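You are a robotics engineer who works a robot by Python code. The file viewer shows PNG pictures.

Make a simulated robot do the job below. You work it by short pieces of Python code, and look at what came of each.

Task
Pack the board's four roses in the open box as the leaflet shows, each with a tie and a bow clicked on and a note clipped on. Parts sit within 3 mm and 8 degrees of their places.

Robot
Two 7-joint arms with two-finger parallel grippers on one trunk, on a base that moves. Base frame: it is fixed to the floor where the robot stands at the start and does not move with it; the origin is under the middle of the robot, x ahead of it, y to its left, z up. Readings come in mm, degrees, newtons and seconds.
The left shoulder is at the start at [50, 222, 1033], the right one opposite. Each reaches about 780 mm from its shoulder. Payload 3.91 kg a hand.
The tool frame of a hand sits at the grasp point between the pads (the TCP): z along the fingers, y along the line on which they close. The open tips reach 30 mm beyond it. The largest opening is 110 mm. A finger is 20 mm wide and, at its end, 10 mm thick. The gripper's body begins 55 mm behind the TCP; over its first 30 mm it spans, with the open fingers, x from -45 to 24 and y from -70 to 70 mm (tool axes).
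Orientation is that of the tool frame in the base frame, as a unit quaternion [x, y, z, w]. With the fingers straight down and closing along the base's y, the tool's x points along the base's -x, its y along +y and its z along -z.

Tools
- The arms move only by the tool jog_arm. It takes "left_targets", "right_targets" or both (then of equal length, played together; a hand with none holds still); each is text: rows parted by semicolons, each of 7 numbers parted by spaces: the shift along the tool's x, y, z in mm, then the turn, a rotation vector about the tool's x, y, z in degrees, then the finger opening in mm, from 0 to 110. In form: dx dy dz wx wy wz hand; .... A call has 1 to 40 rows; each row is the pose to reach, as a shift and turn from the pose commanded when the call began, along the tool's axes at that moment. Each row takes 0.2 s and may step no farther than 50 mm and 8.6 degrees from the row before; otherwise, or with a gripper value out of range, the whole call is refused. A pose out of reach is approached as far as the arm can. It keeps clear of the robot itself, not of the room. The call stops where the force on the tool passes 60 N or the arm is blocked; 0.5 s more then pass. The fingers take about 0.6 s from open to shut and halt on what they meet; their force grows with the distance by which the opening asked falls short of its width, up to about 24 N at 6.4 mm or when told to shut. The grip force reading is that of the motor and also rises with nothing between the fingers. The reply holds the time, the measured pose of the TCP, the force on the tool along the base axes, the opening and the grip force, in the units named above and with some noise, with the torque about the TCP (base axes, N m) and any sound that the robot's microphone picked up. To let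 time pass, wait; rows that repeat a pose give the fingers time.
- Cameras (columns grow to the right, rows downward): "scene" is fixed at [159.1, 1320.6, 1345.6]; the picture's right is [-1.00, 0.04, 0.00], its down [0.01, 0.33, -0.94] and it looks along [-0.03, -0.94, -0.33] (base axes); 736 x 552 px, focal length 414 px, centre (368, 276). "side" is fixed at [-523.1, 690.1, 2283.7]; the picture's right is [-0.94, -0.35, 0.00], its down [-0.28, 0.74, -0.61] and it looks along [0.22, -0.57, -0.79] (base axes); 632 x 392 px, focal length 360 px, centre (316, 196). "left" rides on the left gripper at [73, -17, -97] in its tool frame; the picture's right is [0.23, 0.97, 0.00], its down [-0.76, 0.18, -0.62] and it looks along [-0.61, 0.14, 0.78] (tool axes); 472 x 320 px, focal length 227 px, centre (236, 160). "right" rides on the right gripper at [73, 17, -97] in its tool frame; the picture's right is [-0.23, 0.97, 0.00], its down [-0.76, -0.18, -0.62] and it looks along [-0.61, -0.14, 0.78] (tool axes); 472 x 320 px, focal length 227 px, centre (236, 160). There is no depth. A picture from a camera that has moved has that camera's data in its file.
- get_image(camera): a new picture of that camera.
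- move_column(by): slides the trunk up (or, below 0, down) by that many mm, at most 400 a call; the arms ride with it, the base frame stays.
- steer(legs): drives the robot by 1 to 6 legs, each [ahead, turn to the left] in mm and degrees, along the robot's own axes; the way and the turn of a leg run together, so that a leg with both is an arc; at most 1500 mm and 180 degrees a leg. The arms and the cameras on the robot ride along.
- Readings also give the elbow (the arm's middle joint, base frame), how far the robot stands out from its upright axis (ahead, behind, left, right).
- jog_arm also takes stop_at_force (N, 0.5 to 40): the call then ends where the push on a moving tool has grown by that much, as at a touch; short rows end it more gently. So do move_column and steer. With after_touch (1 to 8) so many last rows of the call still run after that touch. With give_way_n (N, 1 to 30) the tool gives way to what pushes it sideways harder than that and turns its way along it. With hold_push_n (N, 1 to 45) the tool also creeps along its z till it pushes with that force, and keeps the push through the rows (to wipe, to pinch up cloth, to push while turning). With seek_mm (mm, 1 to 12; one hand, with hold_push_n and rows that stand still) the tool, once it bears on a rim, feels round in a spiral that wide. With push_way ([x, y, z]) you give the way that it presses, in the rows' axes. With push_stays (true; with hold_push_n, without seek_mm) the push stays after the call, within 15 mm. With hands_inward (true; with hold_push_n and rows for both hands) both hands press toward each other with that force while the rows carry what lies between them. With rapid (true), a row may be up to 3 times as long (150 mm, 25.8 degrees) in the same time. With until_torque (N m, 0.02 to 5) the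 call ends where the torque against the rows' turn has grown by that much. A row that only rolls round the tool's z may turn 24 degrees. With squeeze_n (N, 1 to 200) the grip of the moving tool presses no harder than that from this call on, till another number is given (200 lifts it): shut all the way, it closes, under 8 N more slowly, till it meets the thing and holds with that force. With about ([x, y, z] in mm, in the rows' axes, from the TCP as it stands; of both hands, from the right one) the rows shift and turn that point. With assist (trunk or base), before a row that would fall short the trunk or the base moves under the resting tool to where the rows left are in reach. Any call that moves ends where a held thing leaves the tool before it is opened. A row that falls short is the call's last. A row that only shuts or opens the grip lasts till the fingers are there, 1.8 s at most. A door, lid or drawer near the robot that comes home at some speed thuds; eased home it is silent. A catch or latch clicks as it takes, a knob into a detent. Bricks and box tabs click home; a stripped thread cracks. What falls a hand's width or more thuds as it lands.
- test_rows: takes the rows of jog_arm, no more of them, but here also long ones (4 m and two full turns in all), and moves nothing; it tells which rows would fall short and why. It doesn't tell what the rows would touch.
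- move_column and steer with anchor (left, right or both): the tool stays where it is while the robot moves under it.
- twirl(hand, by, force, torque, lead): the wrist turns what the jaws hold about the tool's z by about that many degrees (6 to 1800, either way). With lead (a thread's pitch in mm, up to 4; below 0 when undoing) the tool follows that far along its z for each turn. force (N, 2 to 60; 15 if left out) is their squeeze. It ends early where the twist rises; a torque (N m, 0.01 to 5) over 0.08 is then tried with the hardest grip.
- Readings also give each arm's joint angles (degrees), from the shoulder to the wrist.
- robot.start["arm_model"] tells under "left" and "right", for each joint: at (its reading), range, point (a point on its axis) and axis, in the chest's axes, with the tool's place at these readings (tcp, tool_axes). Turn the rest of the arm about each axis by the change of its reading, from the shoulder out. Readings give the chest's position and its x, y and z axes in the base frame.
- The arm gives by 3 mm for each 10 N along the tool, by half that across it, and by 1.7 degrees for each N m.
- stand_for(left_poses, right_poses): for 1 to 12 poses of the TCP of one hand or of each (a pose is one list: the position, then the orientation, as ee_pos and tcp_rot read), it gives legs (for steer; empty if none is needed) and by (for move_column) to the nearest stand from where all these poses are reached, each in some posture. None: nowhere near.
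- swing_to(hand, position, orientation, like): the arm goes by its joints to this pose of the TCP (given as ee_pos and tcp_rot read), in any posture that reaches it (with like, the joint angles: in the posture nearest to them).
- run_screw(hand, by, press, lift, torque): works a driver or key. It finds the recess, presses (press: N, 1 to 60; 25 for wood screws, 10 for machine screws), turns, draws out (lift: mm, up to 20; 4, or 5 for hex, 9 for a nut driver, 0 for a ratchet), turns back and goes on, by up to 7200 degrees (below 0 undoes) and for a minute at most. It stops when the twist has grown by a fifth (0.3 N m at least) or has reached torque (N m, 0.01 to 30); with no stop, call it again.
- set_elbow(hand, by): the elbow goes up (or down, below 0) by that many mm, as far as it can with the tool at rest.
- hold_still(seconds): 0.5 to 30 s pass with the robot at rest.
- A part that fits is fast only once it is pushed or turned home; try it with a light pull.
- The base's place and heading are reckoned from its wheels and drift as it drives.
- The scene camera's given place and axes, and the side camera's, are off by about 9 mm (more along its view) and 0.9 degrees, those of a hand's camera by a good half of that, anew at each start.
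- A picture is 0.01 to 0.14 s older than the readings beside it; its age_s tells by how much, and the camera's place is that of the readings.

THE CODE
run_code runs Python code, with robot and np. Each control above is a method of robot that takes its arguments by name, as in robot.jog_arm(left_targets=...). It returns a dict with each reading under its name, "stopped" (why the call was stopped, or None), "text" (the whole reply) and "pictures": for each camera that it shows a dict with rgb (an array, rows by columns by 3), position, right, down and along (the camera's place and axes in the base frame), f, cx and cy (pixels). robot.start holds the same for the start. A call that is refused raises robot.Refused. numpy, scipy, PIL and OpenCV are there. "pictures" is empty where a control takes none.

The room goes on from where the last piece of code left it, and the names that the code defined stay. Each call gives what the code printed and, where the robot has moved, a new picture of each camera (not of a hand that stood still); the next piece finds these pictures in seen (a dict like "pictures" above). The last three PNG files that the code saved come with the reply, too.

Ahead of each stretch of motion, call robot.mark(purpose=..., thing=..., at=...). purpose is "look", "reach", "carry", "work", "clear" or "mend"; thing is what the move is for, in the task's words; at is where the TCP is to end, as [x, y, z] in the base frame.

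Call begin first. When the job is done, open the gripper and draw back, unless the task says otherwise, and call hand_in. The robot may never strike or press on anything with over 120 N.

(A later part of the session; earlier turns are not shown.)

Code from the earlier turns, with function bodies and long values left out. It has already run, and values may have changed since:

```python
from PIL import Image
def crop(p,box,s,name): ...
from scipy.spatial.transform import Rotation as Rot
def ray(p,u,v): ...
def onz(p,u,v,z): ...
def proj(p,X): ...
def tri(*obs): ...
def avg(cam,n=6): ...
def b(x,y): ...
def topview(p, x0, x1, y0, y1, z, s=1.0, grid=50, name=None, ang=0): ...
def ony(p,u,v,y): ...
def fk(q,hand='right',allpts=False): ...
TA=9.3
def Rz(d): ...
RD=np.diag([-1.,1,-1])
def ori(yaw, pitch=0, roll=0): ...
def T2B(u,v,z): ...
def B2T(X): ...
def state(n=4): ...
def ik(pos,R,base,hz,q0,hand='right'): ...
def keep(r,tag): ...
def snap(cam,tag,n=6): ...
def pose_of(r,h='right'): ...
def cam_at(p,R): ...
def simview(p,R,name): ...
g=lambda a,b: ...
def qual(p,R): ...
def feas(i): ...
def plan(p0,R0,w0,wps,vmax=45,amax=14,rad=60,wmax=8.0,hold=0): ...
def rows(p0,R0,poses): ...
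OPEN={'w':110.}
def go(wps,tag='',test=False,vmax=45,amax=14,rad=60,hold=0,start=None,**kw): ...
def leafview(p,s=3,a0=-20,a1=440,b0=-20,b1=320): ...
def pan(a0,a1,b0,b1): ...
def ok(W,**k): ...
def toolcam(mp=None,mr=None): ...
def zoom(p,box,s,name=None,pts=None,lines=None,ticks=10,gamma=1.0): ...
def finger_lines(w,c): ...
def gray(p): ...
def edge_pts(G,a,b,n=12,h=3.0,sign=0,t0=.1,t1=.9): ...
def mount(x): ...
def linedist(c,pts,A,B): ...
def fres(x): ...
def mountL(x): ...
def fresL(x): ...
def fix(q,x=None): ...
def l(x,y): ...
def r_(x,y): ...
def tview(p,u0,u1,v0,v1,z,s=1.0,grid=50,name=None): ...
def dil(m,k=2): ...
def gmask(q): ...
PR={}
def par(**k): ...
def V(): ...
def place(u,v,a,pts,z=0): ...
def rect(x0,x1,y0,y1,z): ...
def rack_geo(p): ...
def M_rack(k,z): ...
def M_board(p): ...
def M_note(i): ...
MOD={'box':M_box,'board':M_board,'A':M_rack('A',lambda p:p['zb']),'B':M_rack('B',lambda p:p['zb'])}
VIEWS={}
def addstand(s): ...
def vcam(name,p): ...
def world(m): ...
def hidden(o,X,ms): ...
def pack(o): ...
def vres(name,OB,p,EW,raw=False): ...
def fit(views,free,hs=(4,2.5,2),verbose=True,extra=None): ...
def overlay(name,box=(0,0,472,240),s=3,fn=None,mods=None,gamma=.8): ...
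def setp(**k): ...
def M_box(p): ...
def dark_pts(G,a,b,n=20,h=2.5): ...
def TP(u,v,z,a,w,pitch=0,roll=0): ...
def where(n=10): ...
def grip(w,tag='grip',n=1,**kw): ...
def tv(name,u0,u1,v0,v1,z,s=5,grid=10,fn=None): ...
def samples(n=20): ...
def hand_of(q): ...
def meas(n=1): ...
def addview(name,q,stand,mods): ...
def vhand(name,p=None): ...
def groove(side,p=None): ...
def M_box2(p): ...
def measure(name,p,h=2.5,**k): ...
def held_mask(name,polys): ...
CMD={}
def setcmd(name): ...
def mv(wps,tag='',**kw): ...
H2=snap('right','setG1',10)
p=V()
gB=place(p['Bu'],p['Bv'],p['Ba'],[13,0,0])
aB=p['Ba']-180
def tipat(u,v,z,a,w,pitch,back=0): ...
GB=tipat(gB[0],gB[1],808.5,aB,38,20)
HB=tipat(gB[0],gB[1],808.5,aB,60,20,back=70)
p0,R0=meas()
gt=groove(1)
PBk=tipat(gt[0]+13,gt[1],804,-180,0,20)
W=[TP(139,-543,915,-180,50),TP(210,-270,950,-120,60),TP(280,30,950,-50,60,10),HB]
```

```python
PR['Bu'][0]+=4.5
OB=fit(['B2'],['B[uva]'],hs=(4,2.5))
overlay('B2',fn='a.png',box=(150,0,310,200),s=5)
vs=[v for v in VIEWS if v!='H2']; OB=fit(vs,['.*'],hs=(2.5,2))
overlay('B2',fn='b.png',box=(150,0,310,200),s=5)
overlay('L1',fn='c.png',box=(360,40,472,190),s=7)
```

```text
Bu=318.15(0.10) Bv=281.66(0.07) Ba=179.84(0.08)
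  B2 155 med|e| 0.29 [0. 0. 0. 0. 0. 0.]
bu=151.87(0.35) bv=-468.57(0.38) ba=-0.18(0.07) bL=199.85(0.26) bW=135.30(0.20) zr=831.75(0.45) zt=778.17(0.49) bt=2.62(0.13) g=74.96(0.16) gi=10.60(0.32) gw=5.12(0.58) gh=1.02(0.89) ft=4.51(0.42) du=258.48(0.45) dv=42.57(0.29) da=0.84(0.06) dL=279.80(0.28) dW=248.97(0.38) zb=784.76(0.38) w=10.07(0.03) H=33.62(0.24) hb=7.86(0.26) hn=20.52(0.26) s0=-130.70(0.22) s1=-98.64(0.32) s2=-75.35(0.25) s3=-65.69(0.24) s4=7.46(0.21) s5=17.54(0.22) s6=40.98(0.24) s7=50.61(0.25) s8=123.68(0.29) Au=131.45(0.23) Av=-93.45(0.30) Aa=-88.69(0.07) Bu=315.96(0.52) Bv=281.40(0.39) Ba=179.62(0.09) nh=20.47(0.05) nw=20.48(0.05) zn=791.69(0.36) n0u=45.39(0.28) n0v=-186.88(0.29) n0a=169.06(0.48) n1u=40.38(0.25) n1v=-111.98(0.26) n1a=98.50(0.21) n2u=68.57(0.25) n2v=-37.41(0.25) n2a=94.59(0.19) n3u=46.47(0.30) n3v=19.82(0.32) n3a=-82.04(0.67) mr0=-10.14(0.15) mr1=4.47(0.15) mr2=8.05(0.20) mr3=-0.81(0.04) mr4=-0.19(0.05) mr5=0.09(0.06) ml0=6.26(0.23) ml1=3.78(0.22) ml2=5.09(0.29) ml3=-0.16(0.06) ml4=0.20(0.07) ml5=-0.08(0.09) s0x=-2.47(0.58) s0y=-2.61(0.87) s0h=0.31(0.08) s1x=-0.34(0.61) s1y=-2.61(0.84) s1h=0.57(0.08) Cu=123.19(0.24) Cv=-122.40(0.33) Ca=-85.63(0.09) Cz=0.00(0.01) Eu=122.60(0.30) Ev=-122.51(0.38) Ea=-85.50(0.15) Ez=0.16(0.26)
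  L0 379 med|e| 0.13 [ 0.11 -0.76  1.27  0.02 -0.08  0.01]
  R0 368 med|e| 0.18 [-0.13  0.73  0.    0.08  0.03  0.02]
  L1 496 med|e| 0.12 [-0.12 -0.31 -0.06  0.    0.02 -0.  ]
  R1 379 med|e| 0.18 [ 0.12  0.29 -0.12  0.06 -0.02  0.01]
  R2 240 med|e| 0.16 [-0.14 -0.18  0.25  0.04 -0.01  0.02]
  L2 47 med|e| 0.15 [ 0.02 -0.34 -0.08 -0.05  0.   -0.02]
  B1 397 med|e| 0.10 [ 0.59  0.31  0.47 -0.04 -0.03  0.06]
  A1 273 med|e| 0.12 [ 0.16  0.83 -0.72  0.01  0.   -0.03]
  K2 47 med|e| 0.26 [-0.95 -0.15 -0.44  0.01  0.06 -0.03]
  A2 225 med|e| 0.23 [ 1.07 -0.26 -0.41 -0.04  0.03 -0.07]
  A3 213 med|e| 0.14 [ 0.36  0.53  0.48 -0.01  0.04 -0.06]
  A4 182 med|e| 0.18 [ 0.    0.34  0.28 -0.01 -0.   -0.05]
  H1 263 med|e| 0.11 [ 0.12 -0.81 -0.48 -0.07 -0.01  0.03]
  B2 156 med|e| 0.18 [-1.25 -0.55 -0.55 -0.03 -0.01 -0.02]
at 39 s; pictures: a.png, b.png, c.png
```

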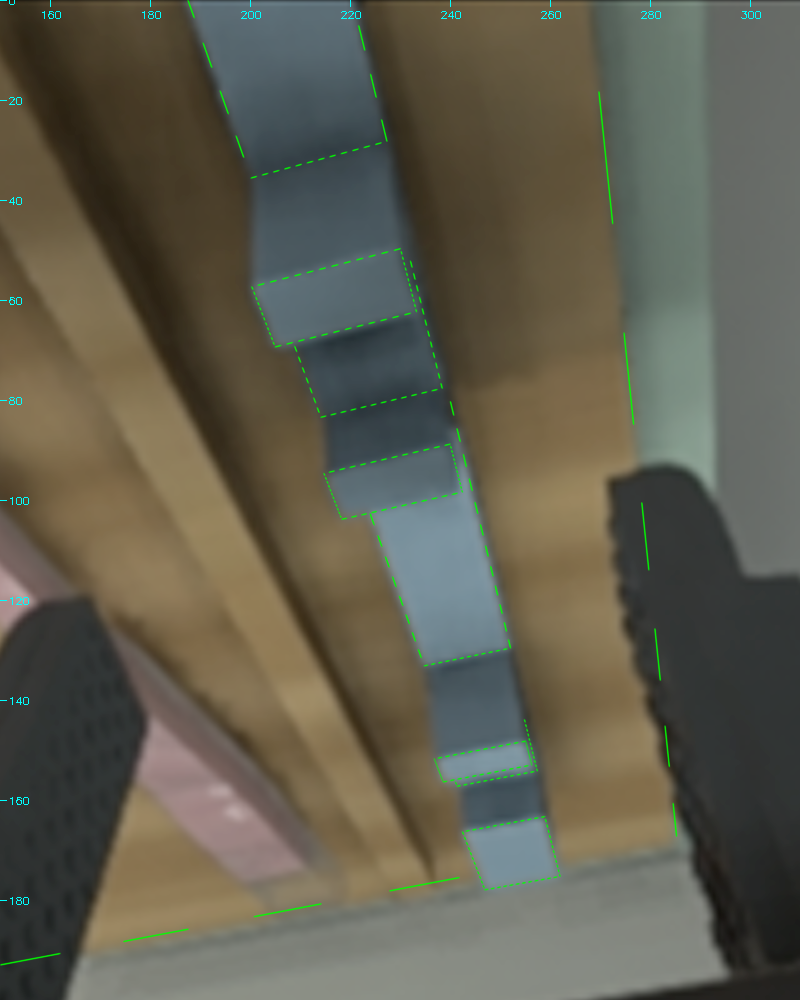

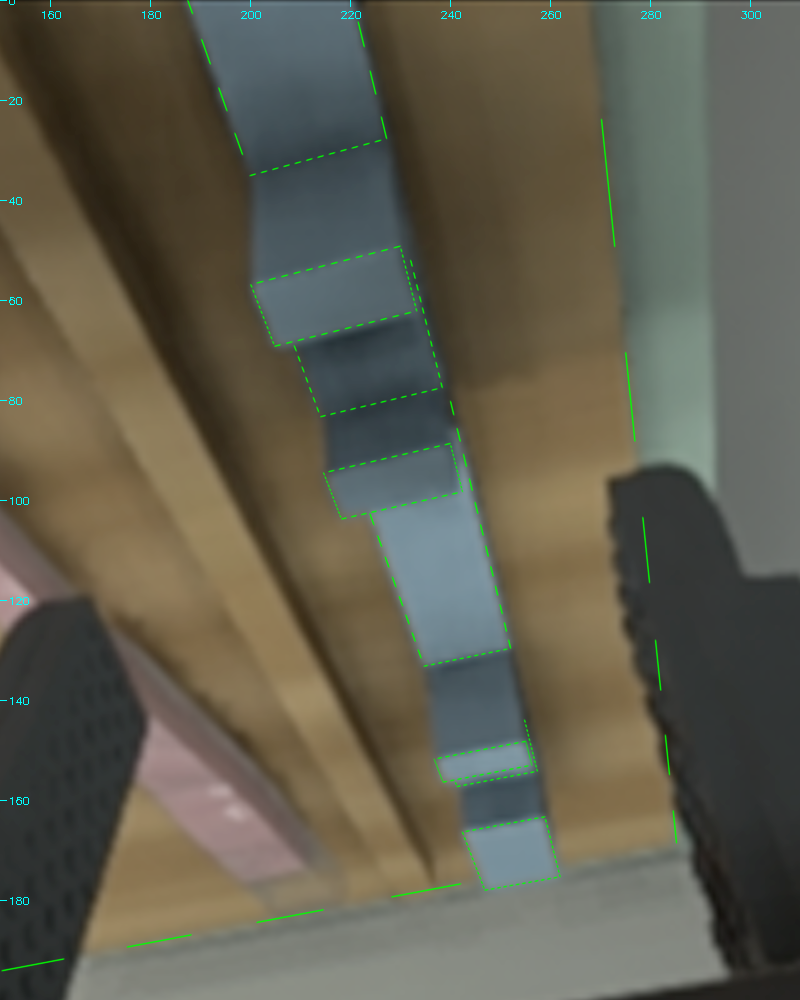

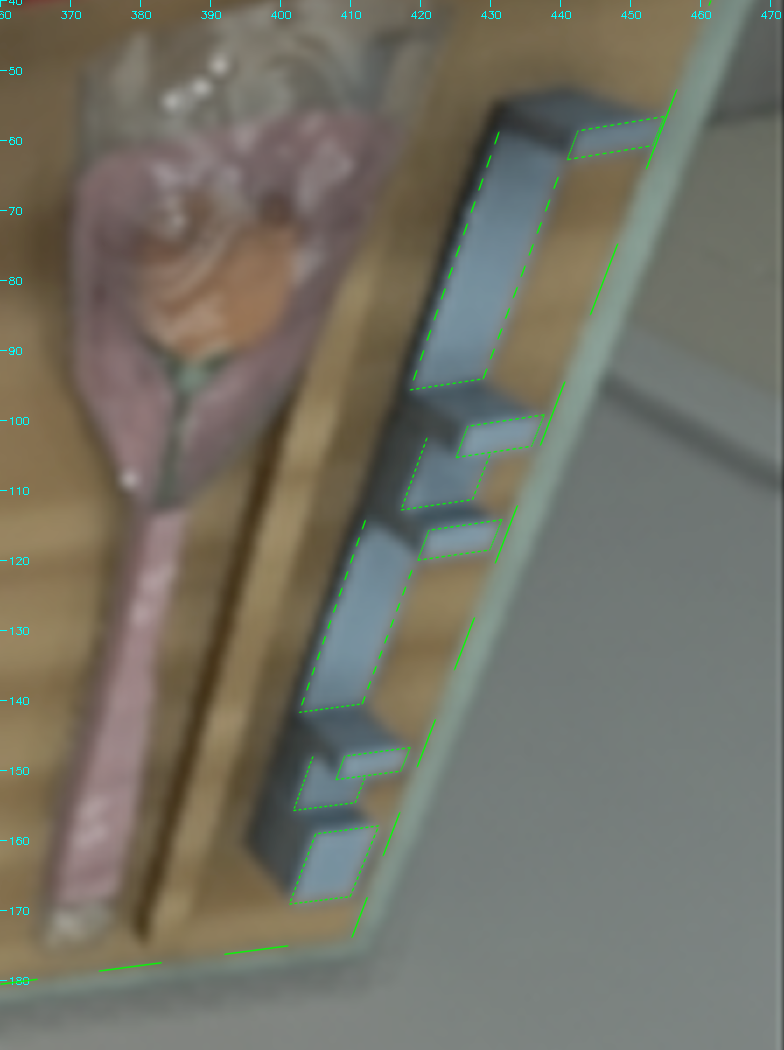

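```python
p=V(); gB=place(p['Bu'],p['Bv'],p['Ba'],[14,0,0]); aB=p['Ba']-180
setcmd('B2')
GB=tipat(gB[0],gB[1],809.5,aB,38,20)
r=mv([tipat(gB[0],gB[1],809.5,aB,42,20,back=35),GB],'downB',vmax=18,amax=9)
B3=snap('right','rackB2',12); addview('B3',B3,'s2',['board','B']); overlay('B3',fn='a.png')
```

```text
downB | stopped: None | t 40.5
  R [644.7, 392.5, 827.2] [-0.077, 0.981, 0.016, 0.175] F [-0.2, 0.2, 0.1] T [0.0, 0.01, -0.01] w 38.5 g 0.1 q [82.0, 5.0, -88.7, 31.4, -114.0, 76.3, -108.6]
   ["right joints allow a turn about the tool's z of: [280.0, -60.0]", 'stops so far: 1']
   at u,v,z [296.71 283.42 827.34] yaw -0.31 pitch 20.18 roll 0.18
at 41 s; pictures: scene, right, side, a.png
```

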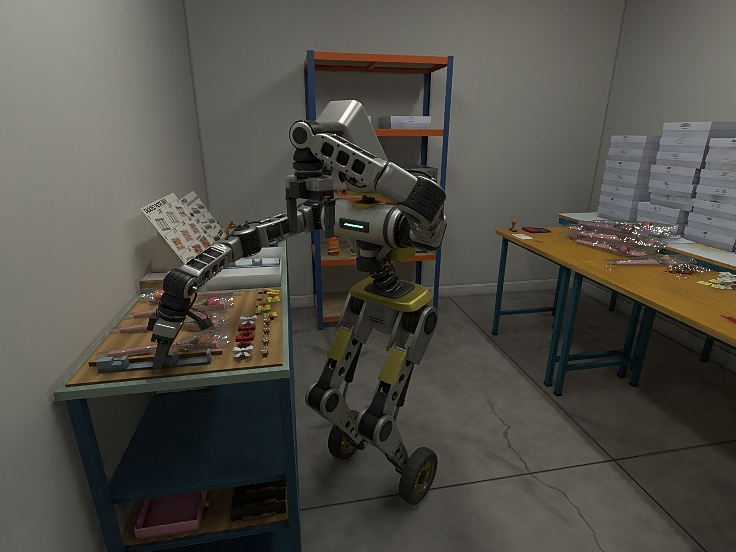

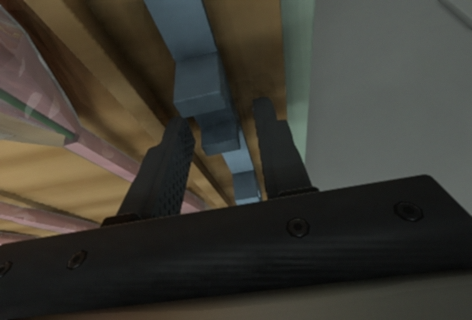

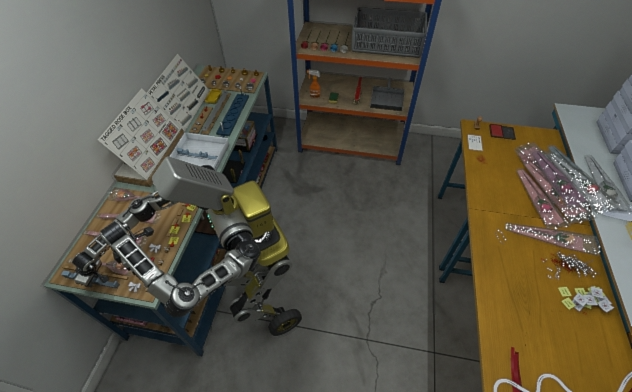

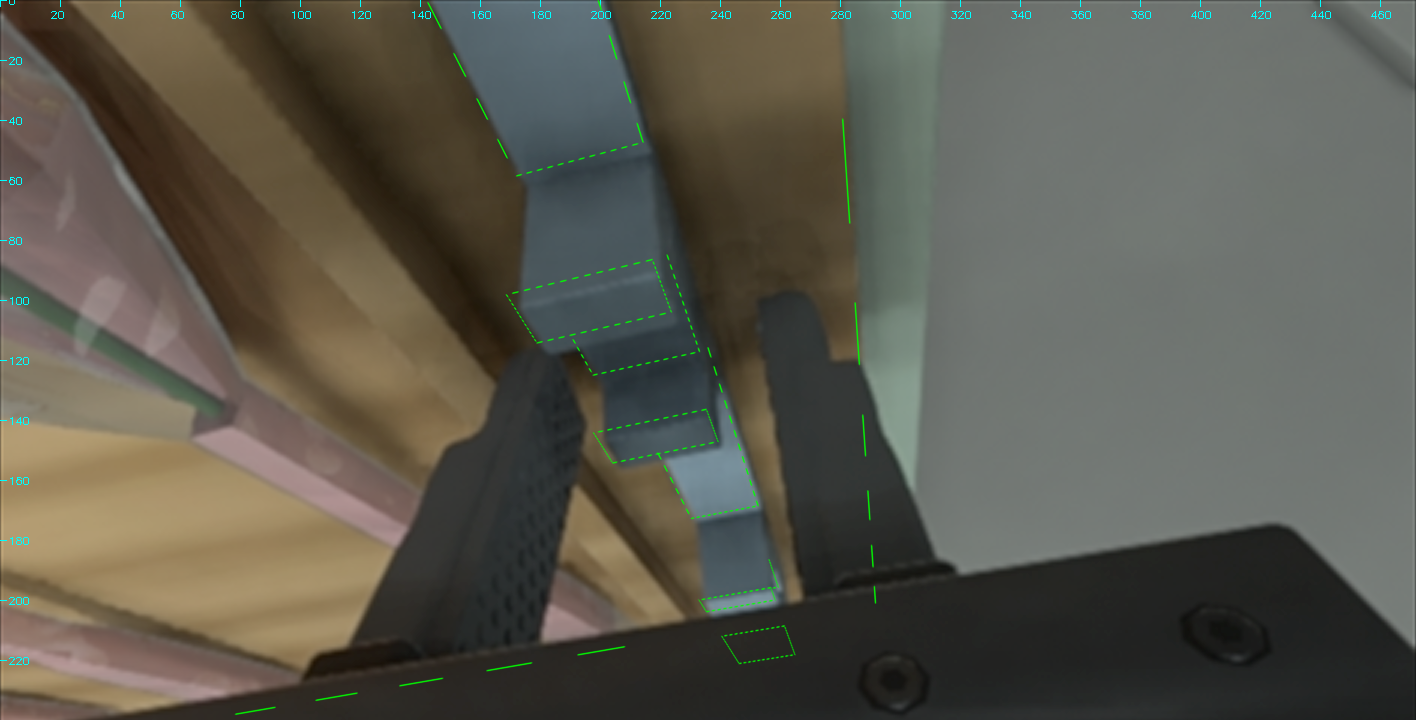

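```python
def loosen(name,s=2.0,a=.15):
    for i in range(6): PR['%s_%d'%(name,i)][2]=s if i<3 else a
def showhand(name):
    hp_,R_=vhand(name); e=Rot.from_matrix(R_@RD.T).as_euler('ZYX',degrees=True); print(name,'hand',hp_,'yaw %.2f pitch %.2f roll %.2f'%(e[0],-e[1],e[2]),' cmd',B2T(CMD['p'])); return hp_,R_
loosen('B3'); fit(['B3'],['B3_.'],hs=(6,4,2.5),verbose=False); showhand('B3')
r=grip(0)
B4=snap('right','rackB3',16)
p=V(); par(Fu=(p['Bu'],3),Fv=(p['Bv'],3),Fa=(p['Ba'],2),Fz=(0,.2)); MOD['F']=M_rack('F',lambda p:p['zb']+p['Fz'])
addview('B4',B4,'s2',['F'])
for i in range(6): PR['B4_%d'%i][0]=PR['B3_%d'%i][0]
fit(['B4'],['F[uvaz]'],hs=(3,2)); p=V(); h4,R4=showhand('B4')
INB=R4.T@([p['Fu'],p['Fv'],p['zb']+p['Fz']]-h4); RINB=R4.T@Rz(p['Fa']); print(INB,RINB)
overlay('B4',fn='a.png',box=(130,0,310,215),s=5)
```

```text
B3 hand [295.18 282.6  826.64] yaw -0.43 pitch 20.28 roll 0.22  cmd [295.12 281.53 828.29]
grip | stopped: None | t 41.1
  R [644.8, 392.5, 827.4] [-0.077, 0.981, 0.016, 0.175] F [-0.3, -0.3, 0.4] T [-0.02, -0.04, -0.02] w 19.3 g 23.8 q [82.0, 5.1, -88.7, 31.4, -114.0, 76.3, -108.6]
Fu=316.26(0.18) Fv=282.06(0.11) Fa=179.51(0.10) Fz=0.06(0.16)
  B4 74 med|e| 0.15 [-1.37 -1.06 -0.69  0.05 -0.1  -0.11]
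B4 hand [295.38 282.4  826.8 ] yaw -0.45 pitch 20.31 roll 0.22  cmd [295.12 281.53 828.29]
[-5.01 -0.36 46.61] [[ 0.94  0.   -0.35]
 [ 0.   -1.    0.  ]
 [-0.35 -0.   -0.94]]
at 41 s; pictures: scene, right, side, a.png
```

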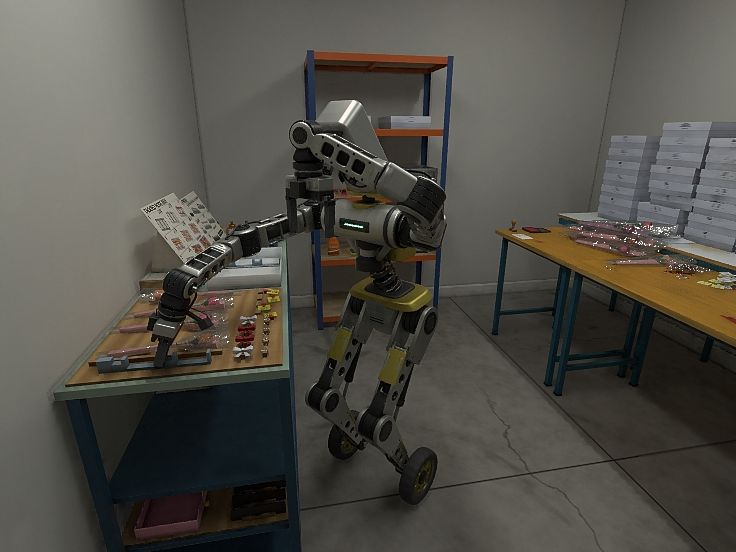

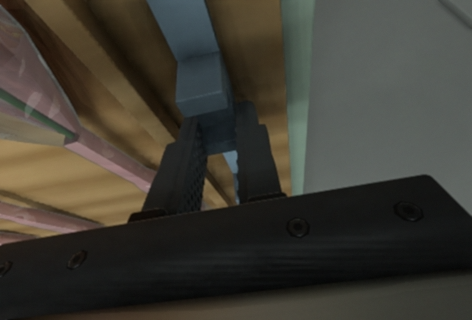

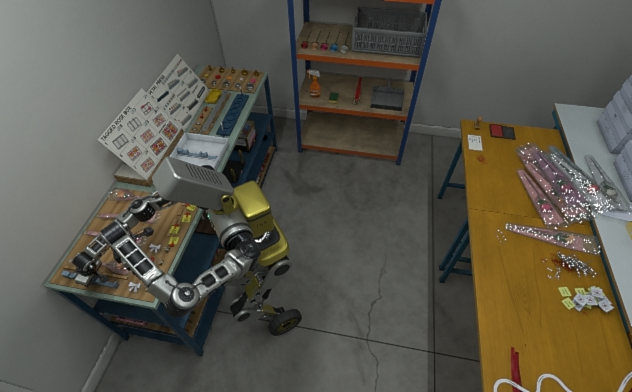

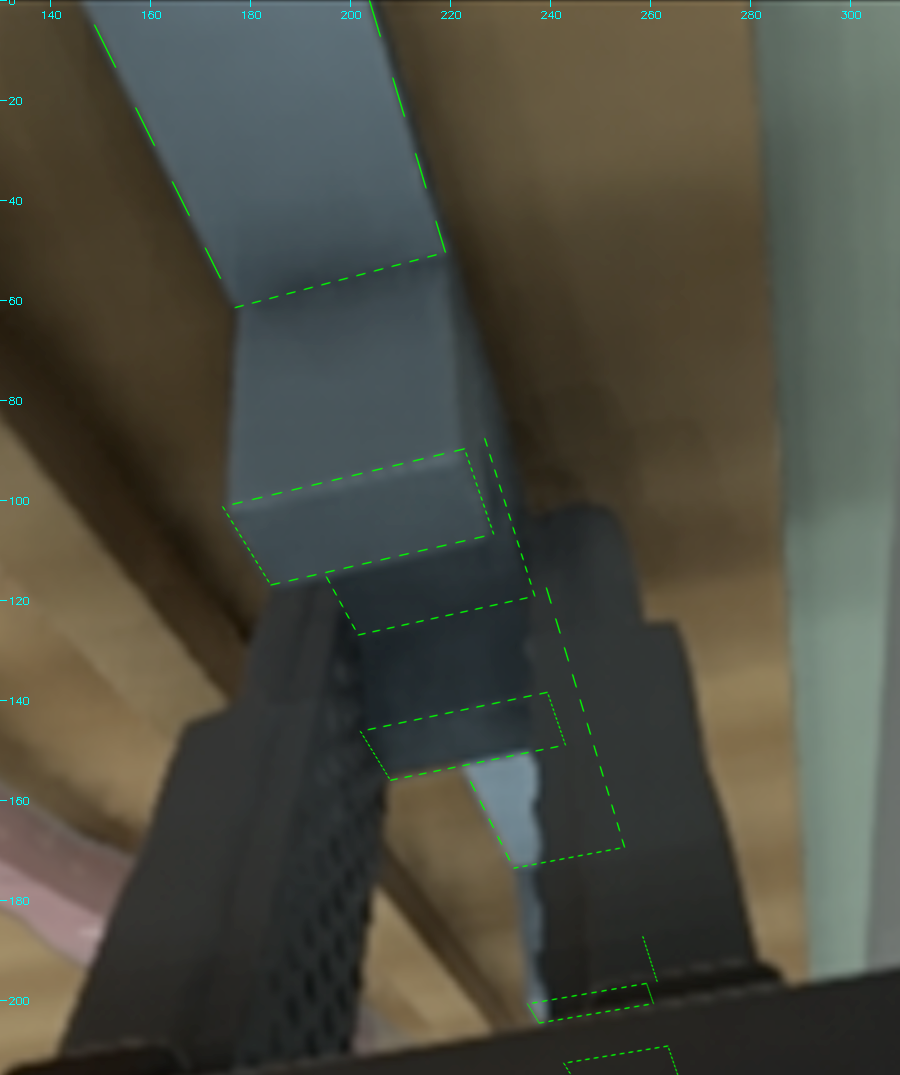

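```python
def handfor(pos,Robj,INp,INR):
    R=Robj@INR.T; return (T2B(*(np.asarray(pos)-R@INp)),Rz(TA)@R,0)
p=V(); ZF=779.7; gt=groove(1); gt[2]=ZF
PB=handfor(gt,Rz(p['ba']),INB,RINB); HPB=handfor(gt+[0,0,108],Rz(p['ba']),INB,RINB); print(B2T(PB[0]))
robot.mark(purpose='carry',thing='second rack',at=list(np.round(PB[0])))
setcmd('B4')
W=[TP(291,278,905,-.5,0,20.3),TP(265,40,935,-65,0,20.3),TP(215,-220,935,-135,0,20.3),HPB]
if ok(W,rad=70,vmax=40,amax=10):
    r=mv(W,'carryB',rad=70,vmax=40,amax=10)
    H3=snap('right','hoverG2',16)
    p=V(); g1=groove(-1); par(Gu=(g1[0],1.5),Gv=(g1[1],1.5),Ga=(180+p['ba'],.7),zf=(780,2)); MOD['G']=M_rack('G',lambda p:p['zf'])
    addview('H3',H3,'s2',['box','G']); overlay('H3',fn='a.png')
```

```text
[ 172.99 -393.84  821.68]
TEST: right hand would fall short: row 21, 22, 23, 24, 25, 26, 27, 28, 29 (row 21: joint 6 at its end (1 is at the shoulder); short by 24.0 mm and 6.0 degrees; another posture of the arm reaches the last pose; with assist the robot looks for a place from which the rows are in reach)
at 41 s; pictures: scene, side
```

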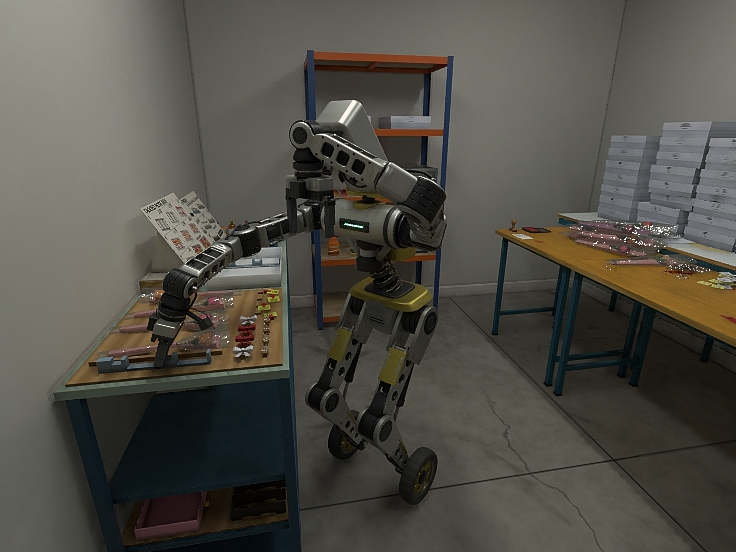

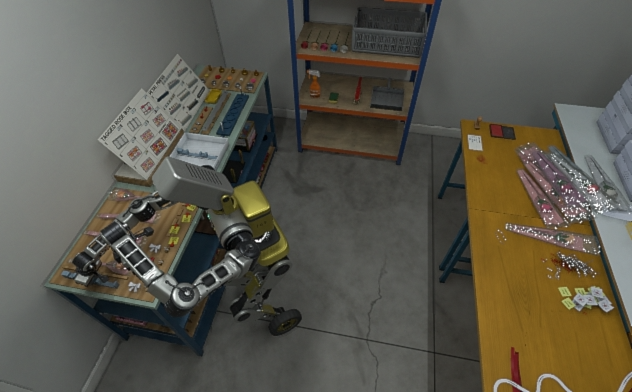

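```python
def tst(W,**k):
    p0,R0=CMD['p'],CMD['R']; ps=plan(p0,R0,OPEN['w'],W,**k); t=robot.test_rows(right_targets=rows(p0,R0,ps))['text']; print(len(ps),t[:230]); return 'every row' in t
for zc,hz,m1,m2 in [(905,85,(265,40,-65),(215,-220,-135)),(905,85,(290,40,-40),(240,-220,-110)),(900,75,(290,40,-40),(240,-220,-110)),(905,85,(300,40,-30),(250,-200,-90)),(905,85,(230,40,-90),(190,-220,-160))]:
    HPB=handfor(gt+[0,0,hz],Rz(p['ba']),INB,RINB)
    W=[TP(291,278,zc-10,-.5,0,20.3),TP(m1[0],m1[1],zc,m1[2],0,20.3),TP(m2[0],m2[1],zc,m2[2],0,20.3),HPB]
    tst(W+[PB],rad=70,vmax=40,amax=10)
```

```text
31 every row is in reach
32 every row is in reach
31 every row is in reach
33 every row is in reach
32 every row is in reach
at 41 s; pictures: scene, side
```

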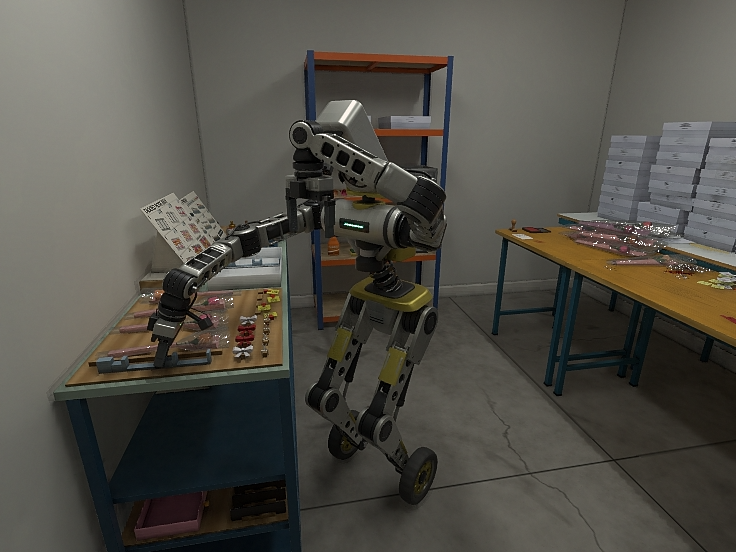

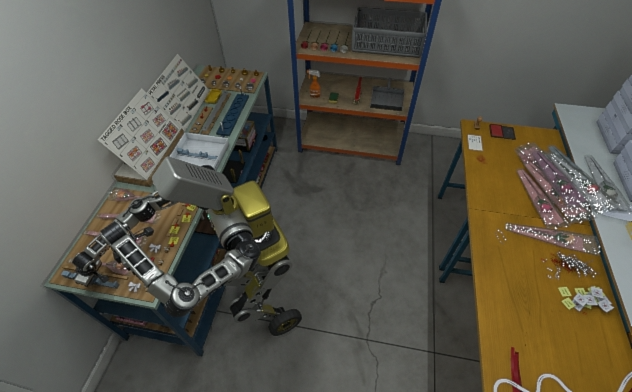

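```python
HPB=handfor(gt+[0,0,85],Rz(p['ba']),INB,RINB)
W=[TP(291,280,907,-.5,0,20.3),TP(265,40,907,-65,0,20.3),TP(215,-220,905,-135,0,20.3),HPB]
if tst(W,rad=70,vmax=40,amax=10):
    r=mv(W,'carryB',rad=70,vmax=40,amax=10)
    H3=snap('right','hoverG2',16)
    p=V(); g1=groove(-1); par(Gu=(g1[0],1.5),Gv=(g1[1],1.5),Ga=(180+p['ba'],.7),zf=(780,2)); MOD['G']=M_rack('G',lambda p:p['zf'])
    addview('H3',H3,'s2',['box','G']); overlay('H3',fn='a.png')
    Image.fromarray(np.hstack([zoom(B4,(130,0,290,215),4.5),zoom(H3,(130,0,290,215),4.5)])).save('b.png')
```

```text
29 every row is in reach
carryB | stopped: None | t 47.3
  R [630.6, -295.2, 908.4] [0.981, 0.077, -0.179, 0.013] F [-0.5, -0.4, -0.1] T [0.03, -0.01, -0.02] w 19.0 g 23.8 q [67.6, 120.5, -80.4, 93.8, -74.1, 99.4, 14.6]
   ["right joints allow a turn about the tool's z of: [160.0, -180.0]", 'stops so far: 1']
   at u,v,z [ 171.85 -393.23  908.44] yaw 179.74 pitch 20.60 roll -0.09
at 47 s; pictures: scene, right, side, a.png, b.png
```

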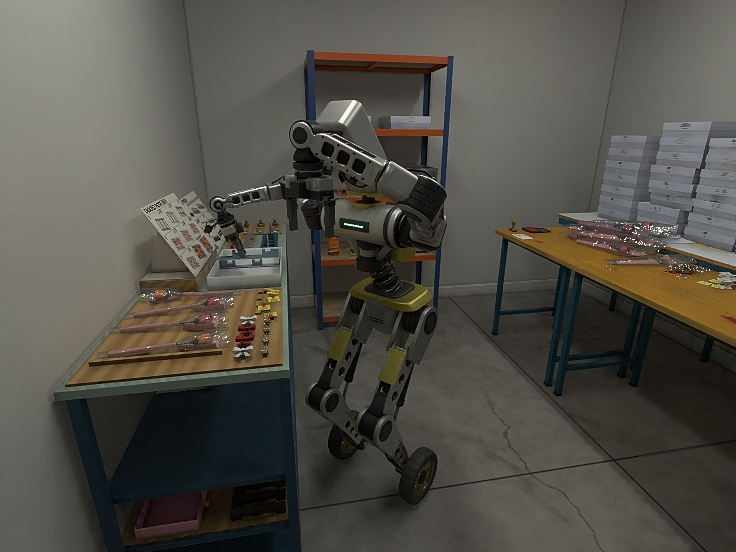

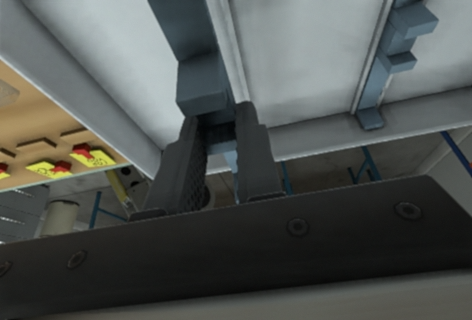

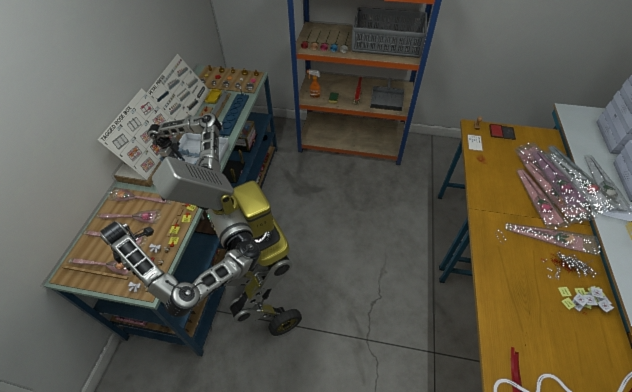

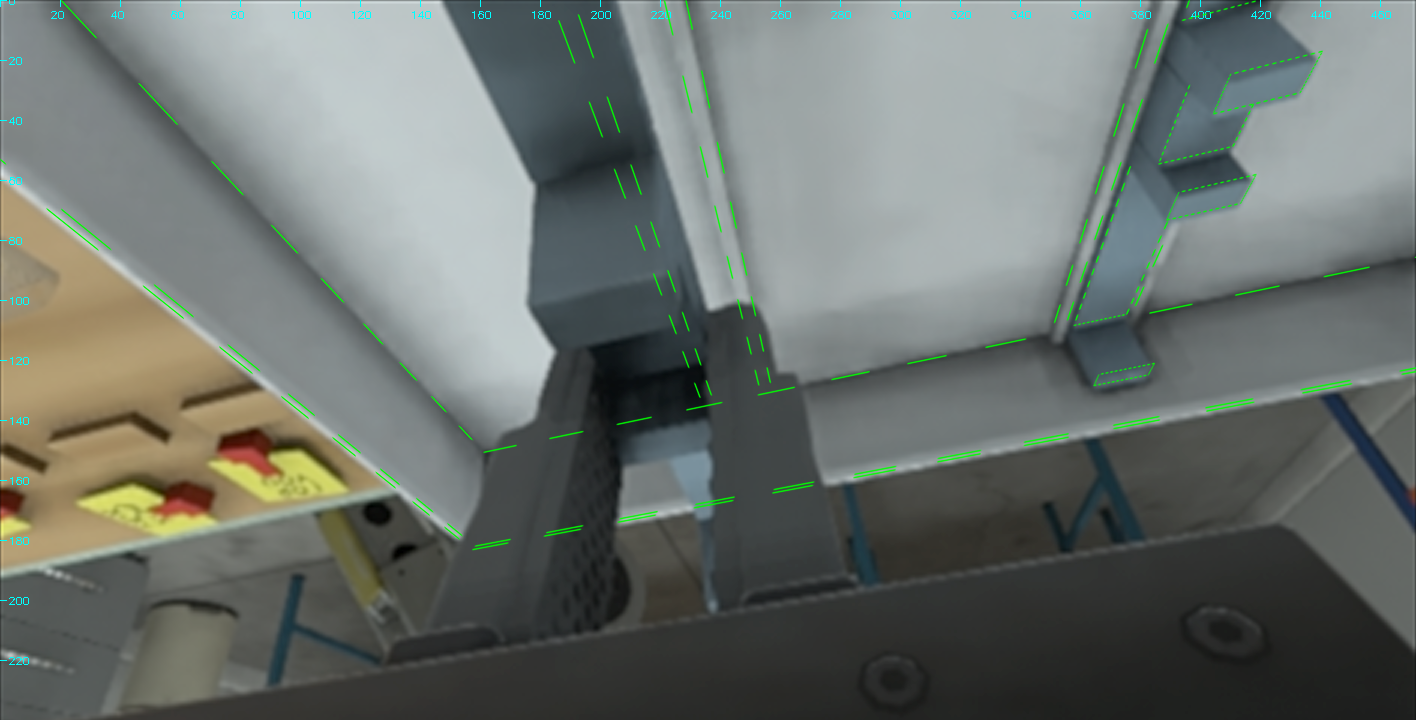

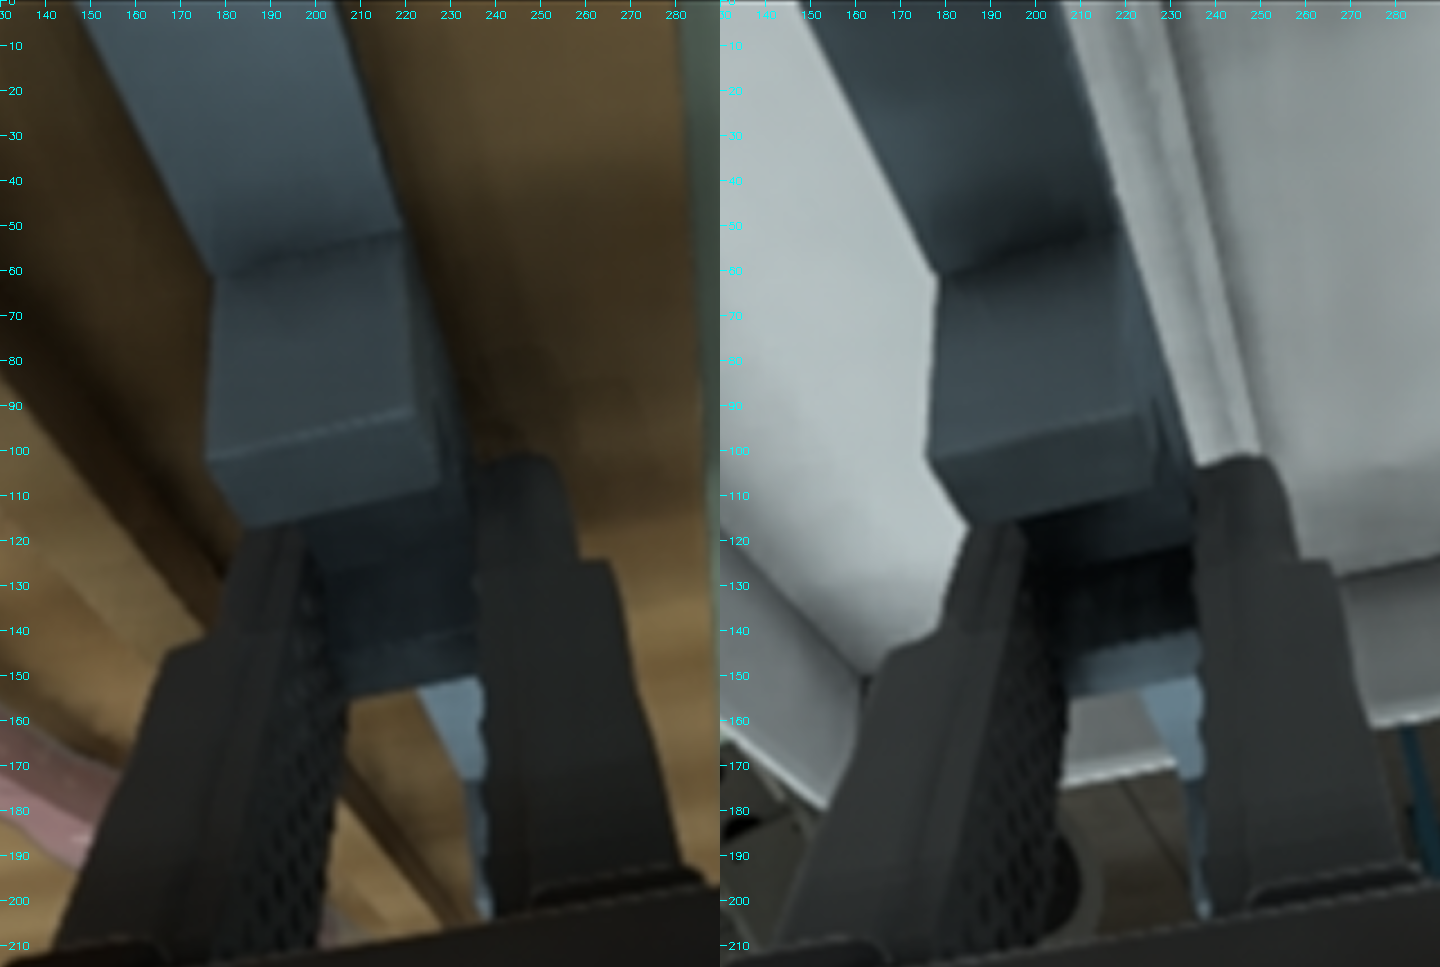

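```python
def M_box3(p):
    m=M_box2(p)
    for j in range(20,24): m['ed'][j]=(m['ed'][j][0],m['ed'][j][0])
    return m
MOD['box']=M_box3
par(ft=(2.5,.2),gh=(4,1),gw=(3,.7),gi=(11.5,.7))
held_mask('H3',[[(142,0),(212,0),(240,105),(245,210),(195,215),(170,105),(172,62)]])
VIEWS['H3']['mods']=['box','G','n0','n1']
for v in VIEWS:
    if v not in('B4',): loosen(v,.9,.1)
vs=[v for v in VIEWS if v not in('H2','B4')]; OB=fit(vs,['(?!F|B4|H2).*'],hs=(2.5,2))
showhand('H3'); p=V()
e=vres('H3',{'box':OB['H3']['box']},p,{},True); j=OB['H3']['box'][0]; print({int(k):round(float(np.median(e[j==k])),2) for k in set(j)})
overlay('H3',fn='a.png')
```

```text
bu=151.51(0.46) bv=-468.29(0.47) ba=-0.22(0.08) bL=199.53(0.32) bW=134.96(0.22) zr=832.57(0.43) zt=777.70(0.51) bt=2.56(0.13) g=75.09(0.16) gi=11.43(0.27) gw=3.57(0.49) gh=4.50(0.77) ft=2.54(0.19) du=258.84(0.49) dv=42.73(0.35) da=0.81(0.07) dL=279.91(0.30) dW=249.23(0.40) zb=784.70(0.43) w=10.07(0.03) H=33.65(0.24) hb=7.91(0.25) hn=20.69(0.26) s0=-130.75(0.22) s1=-98.73(0.31) s2=-75.39(0.24) s3=-65.72(0.23) s4=7.46(0.20) s5=17.51(0.21) s6=40.76(0.22) s7=50.58(0.23) s8=123.66(0.27) Au=131.55(0.30) Av=-93.37(0.35) Aa=-88.69(0.07) Bu=316.17(0.59) Bv=281.62(0.47) Ba=179.65(0.09) nh=20.47(0.05) nw=20.49(0.05) zn=791.64(0.41) n0u=45.44(0.35) n0v=-186.75(0.36) n0a=169.49(0.48) n1u=40.47(0.32) n1v=-111.86(0.34) n1a=98.46(0.21) n2u=68.76(0.32) n2v=-37.29(0.33) n2a=94.56(0.20) n3u=46.57(0.36) n3v=19.91(0.39) n3a=-82.01(0.67) mr0=-10.15(0.15) mr1=4.63(0.16) mr2=8.12(0.20) mr3=-0.74(0.05) mr4=-0.23(0.05) mr5=0.13(0.06) ml0=6.29(0.24) ml1=3.68(0.26) ml2=5.34(0.31) ml3=-0.19(0.07) ml4=0.15(0.08) ml5=-0.11(0.10) s0x=-2.81(0.82) s0y=-2.29(1.11) s0h=0.30(0.10) s1x=-0.82(0.85) s1y=-2.05(1.08) s1h=0.54(0.10) Cu=123.42(0.32) Cv=-122.35(0.39) Ca=-85.69(0.10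) Cz=0.00(0.01) Eu=122.83(0.38) Ev=-122.39(0.43) Ea=-85.52(0.16) Ez=0.18(0.26) Gu=151.49(0.75) Gv=-543.43(0.63) Ga=179.62(0.19) zf=780.75(0.66)
  L0 375 med|e| 0.14 [ 0.24 -1.22  1.57  0.04 -0.06  0.01]
  R0 340 med|e| 0.15 [-0.31  1.17  0.08  0.08  0.01  0.02]
  L1 509 med|e| 0.12 [-0.12 -0.44  0.11 -0.02 -0.01 -0.01]
  R1 322 med|e| 0.14 [ 0.1   0.4   0.22  0.07 -0.05  0.03]
  R2 236 med|e| 0.15 [-0.37 -0.3   0.32  0.07  0.02  0.04]
  L2 47 med|e| 0.10 [-0.   -0.6  -0.13 -0.05  0.   -0.01]
  B1 333 med|e| 0.09 [ 0.7   0.43  0.4  -0.01 -0.03  0.05]
  A1 273 med|e| 0.09 [ 0.29  1.05 -0.95  0.01 -0.   -0.03]
  K2 34 med|e| 0.18 [-1.48 -0.24 -0.66 -0.    0.05 -0.01]
  A2 225 med|e| 0.22 [ 1.28 -0.08 -0.47 -0.03  0.05 -0.09]
  A3 212 med|e| 0.14 [ 0.55  0.71  0.44 -0.01  0.05 -0.09]
  A4 183 med|e| 0.18 [ 0.17  0.54  0.23 -0.01 -0.01 -0.06]
  H1 187 med|e| 0.06 [ 0.09 -0.71 -0.11 -0.06 -0.02  0.02]
  B2 156 med|e| 0.15 [-1.25 -0.3  -0.55 -0.01  0.    0.02]
  B3 134 med|e| 0.13 [-1.15 -0.81 -0.77  0.03 -0.04 -0.03]
  H3 228 med|e| 0.10 [ 1.17 -0.53 -0.14  0.03 -0.01 -0.04]
H3 hand [ 172.92 -393.94  908.3 ] yaw 179.71 pitch 20.59 roll -0.12  cmd [ 172.99 -393.84  906.68]
{2: -0.03, 3: -0.03, 13: 0.05}
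at 47 s; pictures: a.png
```

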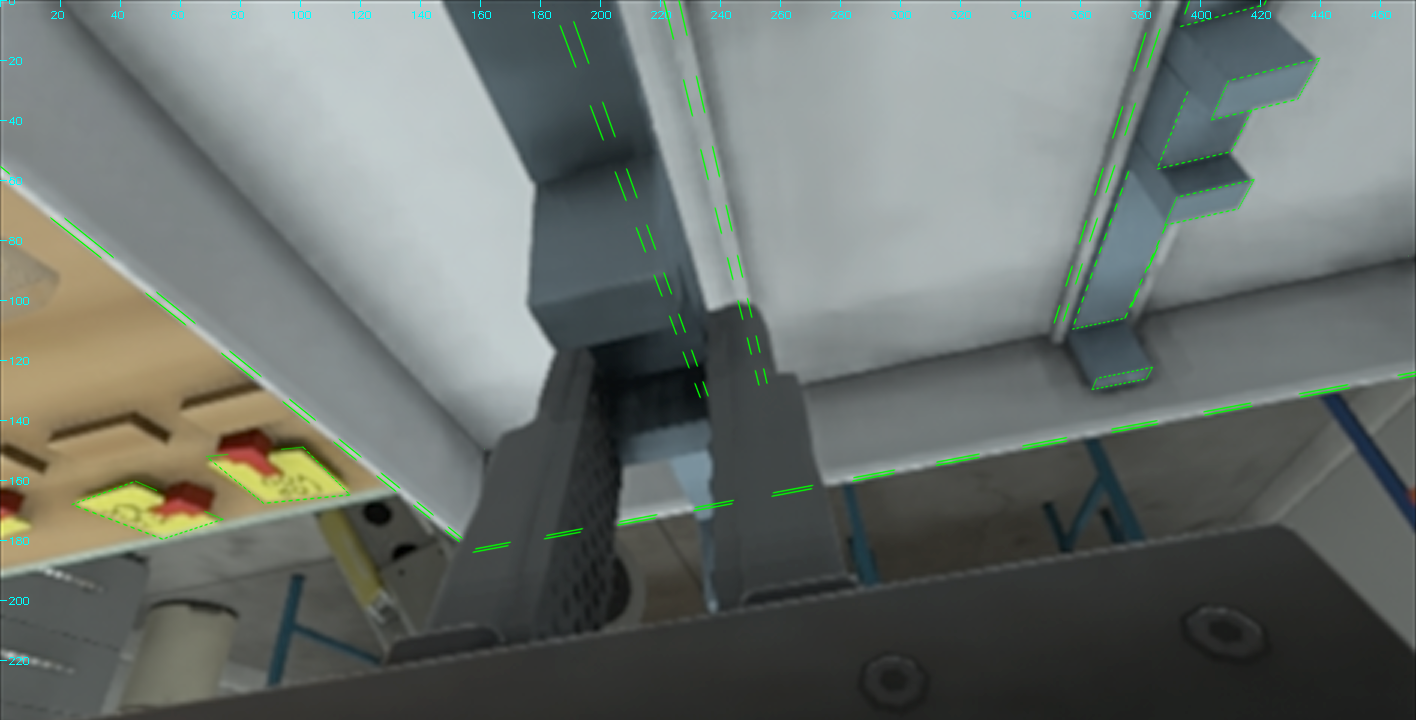

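```python
INB[1]=-0.15; gt=groove(1); setcmd('H3')
r=mv([handfor(gt+[0,0,60],Rz(p['ba']),INB,RINB)],'above rim',vmax=15,amax=10)
r=mv([handfor(gt+[0,0,-3],Rz(p['ba']),INB,RINB)],'lower',vmax=5,amax=5,stop_at_force=3)
print(B2T(handfor(gt,Rz(p['ba']),INB,RINB)[0]))
H4=snap('right','setG2',10); zoom(H4,(0,0,472,240),3,'a.png')
```

```text
above rim | stopped: None | t 48.3
  R [631.0, -293.3, 881.8] [0.982, 0.076, -0.175, 0.017] F [-0.5, 0.3, -0.1] T [-0.01, -0.02, -0.01] w 19.0 g 24.3 q [67.2, 119.6, -84.7, 94.3, -75.0, 94.4, 14.9]
   ["right joints allow a turn about the tool's z of: [160.0, -180.0]", 'stops so far: 1']
   at u,v,z [ 172.   -392.35  882.35] yaw 179.58 pitch 20.23 roll 0.49
lower | stopped: stopped in row 14 (right hand): the force on the tool changed by as much as was asked; the commanded pose now lies on the row's line, as far along as the tool got | t 51.7
  R [631.3, -294.3, 823.5] [0.981, 0.079, -0.177, 0.019] F [-0.3, 0.0, 0.4] T [0.0, 0.05, 0.0] w 19.0 g 24.3 q [68.6, 115.7, -95.9, 92.0, -76.1, 84.6, 13.9]
   ["right joints allow a turn about the tool's z of: [160.0, -180.0]", 'stops so far: 1', "stopped in row 14 (right hand): the force on the tool changed by as much as was asked; the commanded pose now lies on the row's line, as far along as the tool got"]
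   at u,v,z [ 171.91 -393.27  824.05] yaw 179.75 pitch 20.41 roll 0.51
[ 172.67 -393.23  822.22]
at 52 s; pictures: scene, right, side, a.png
```

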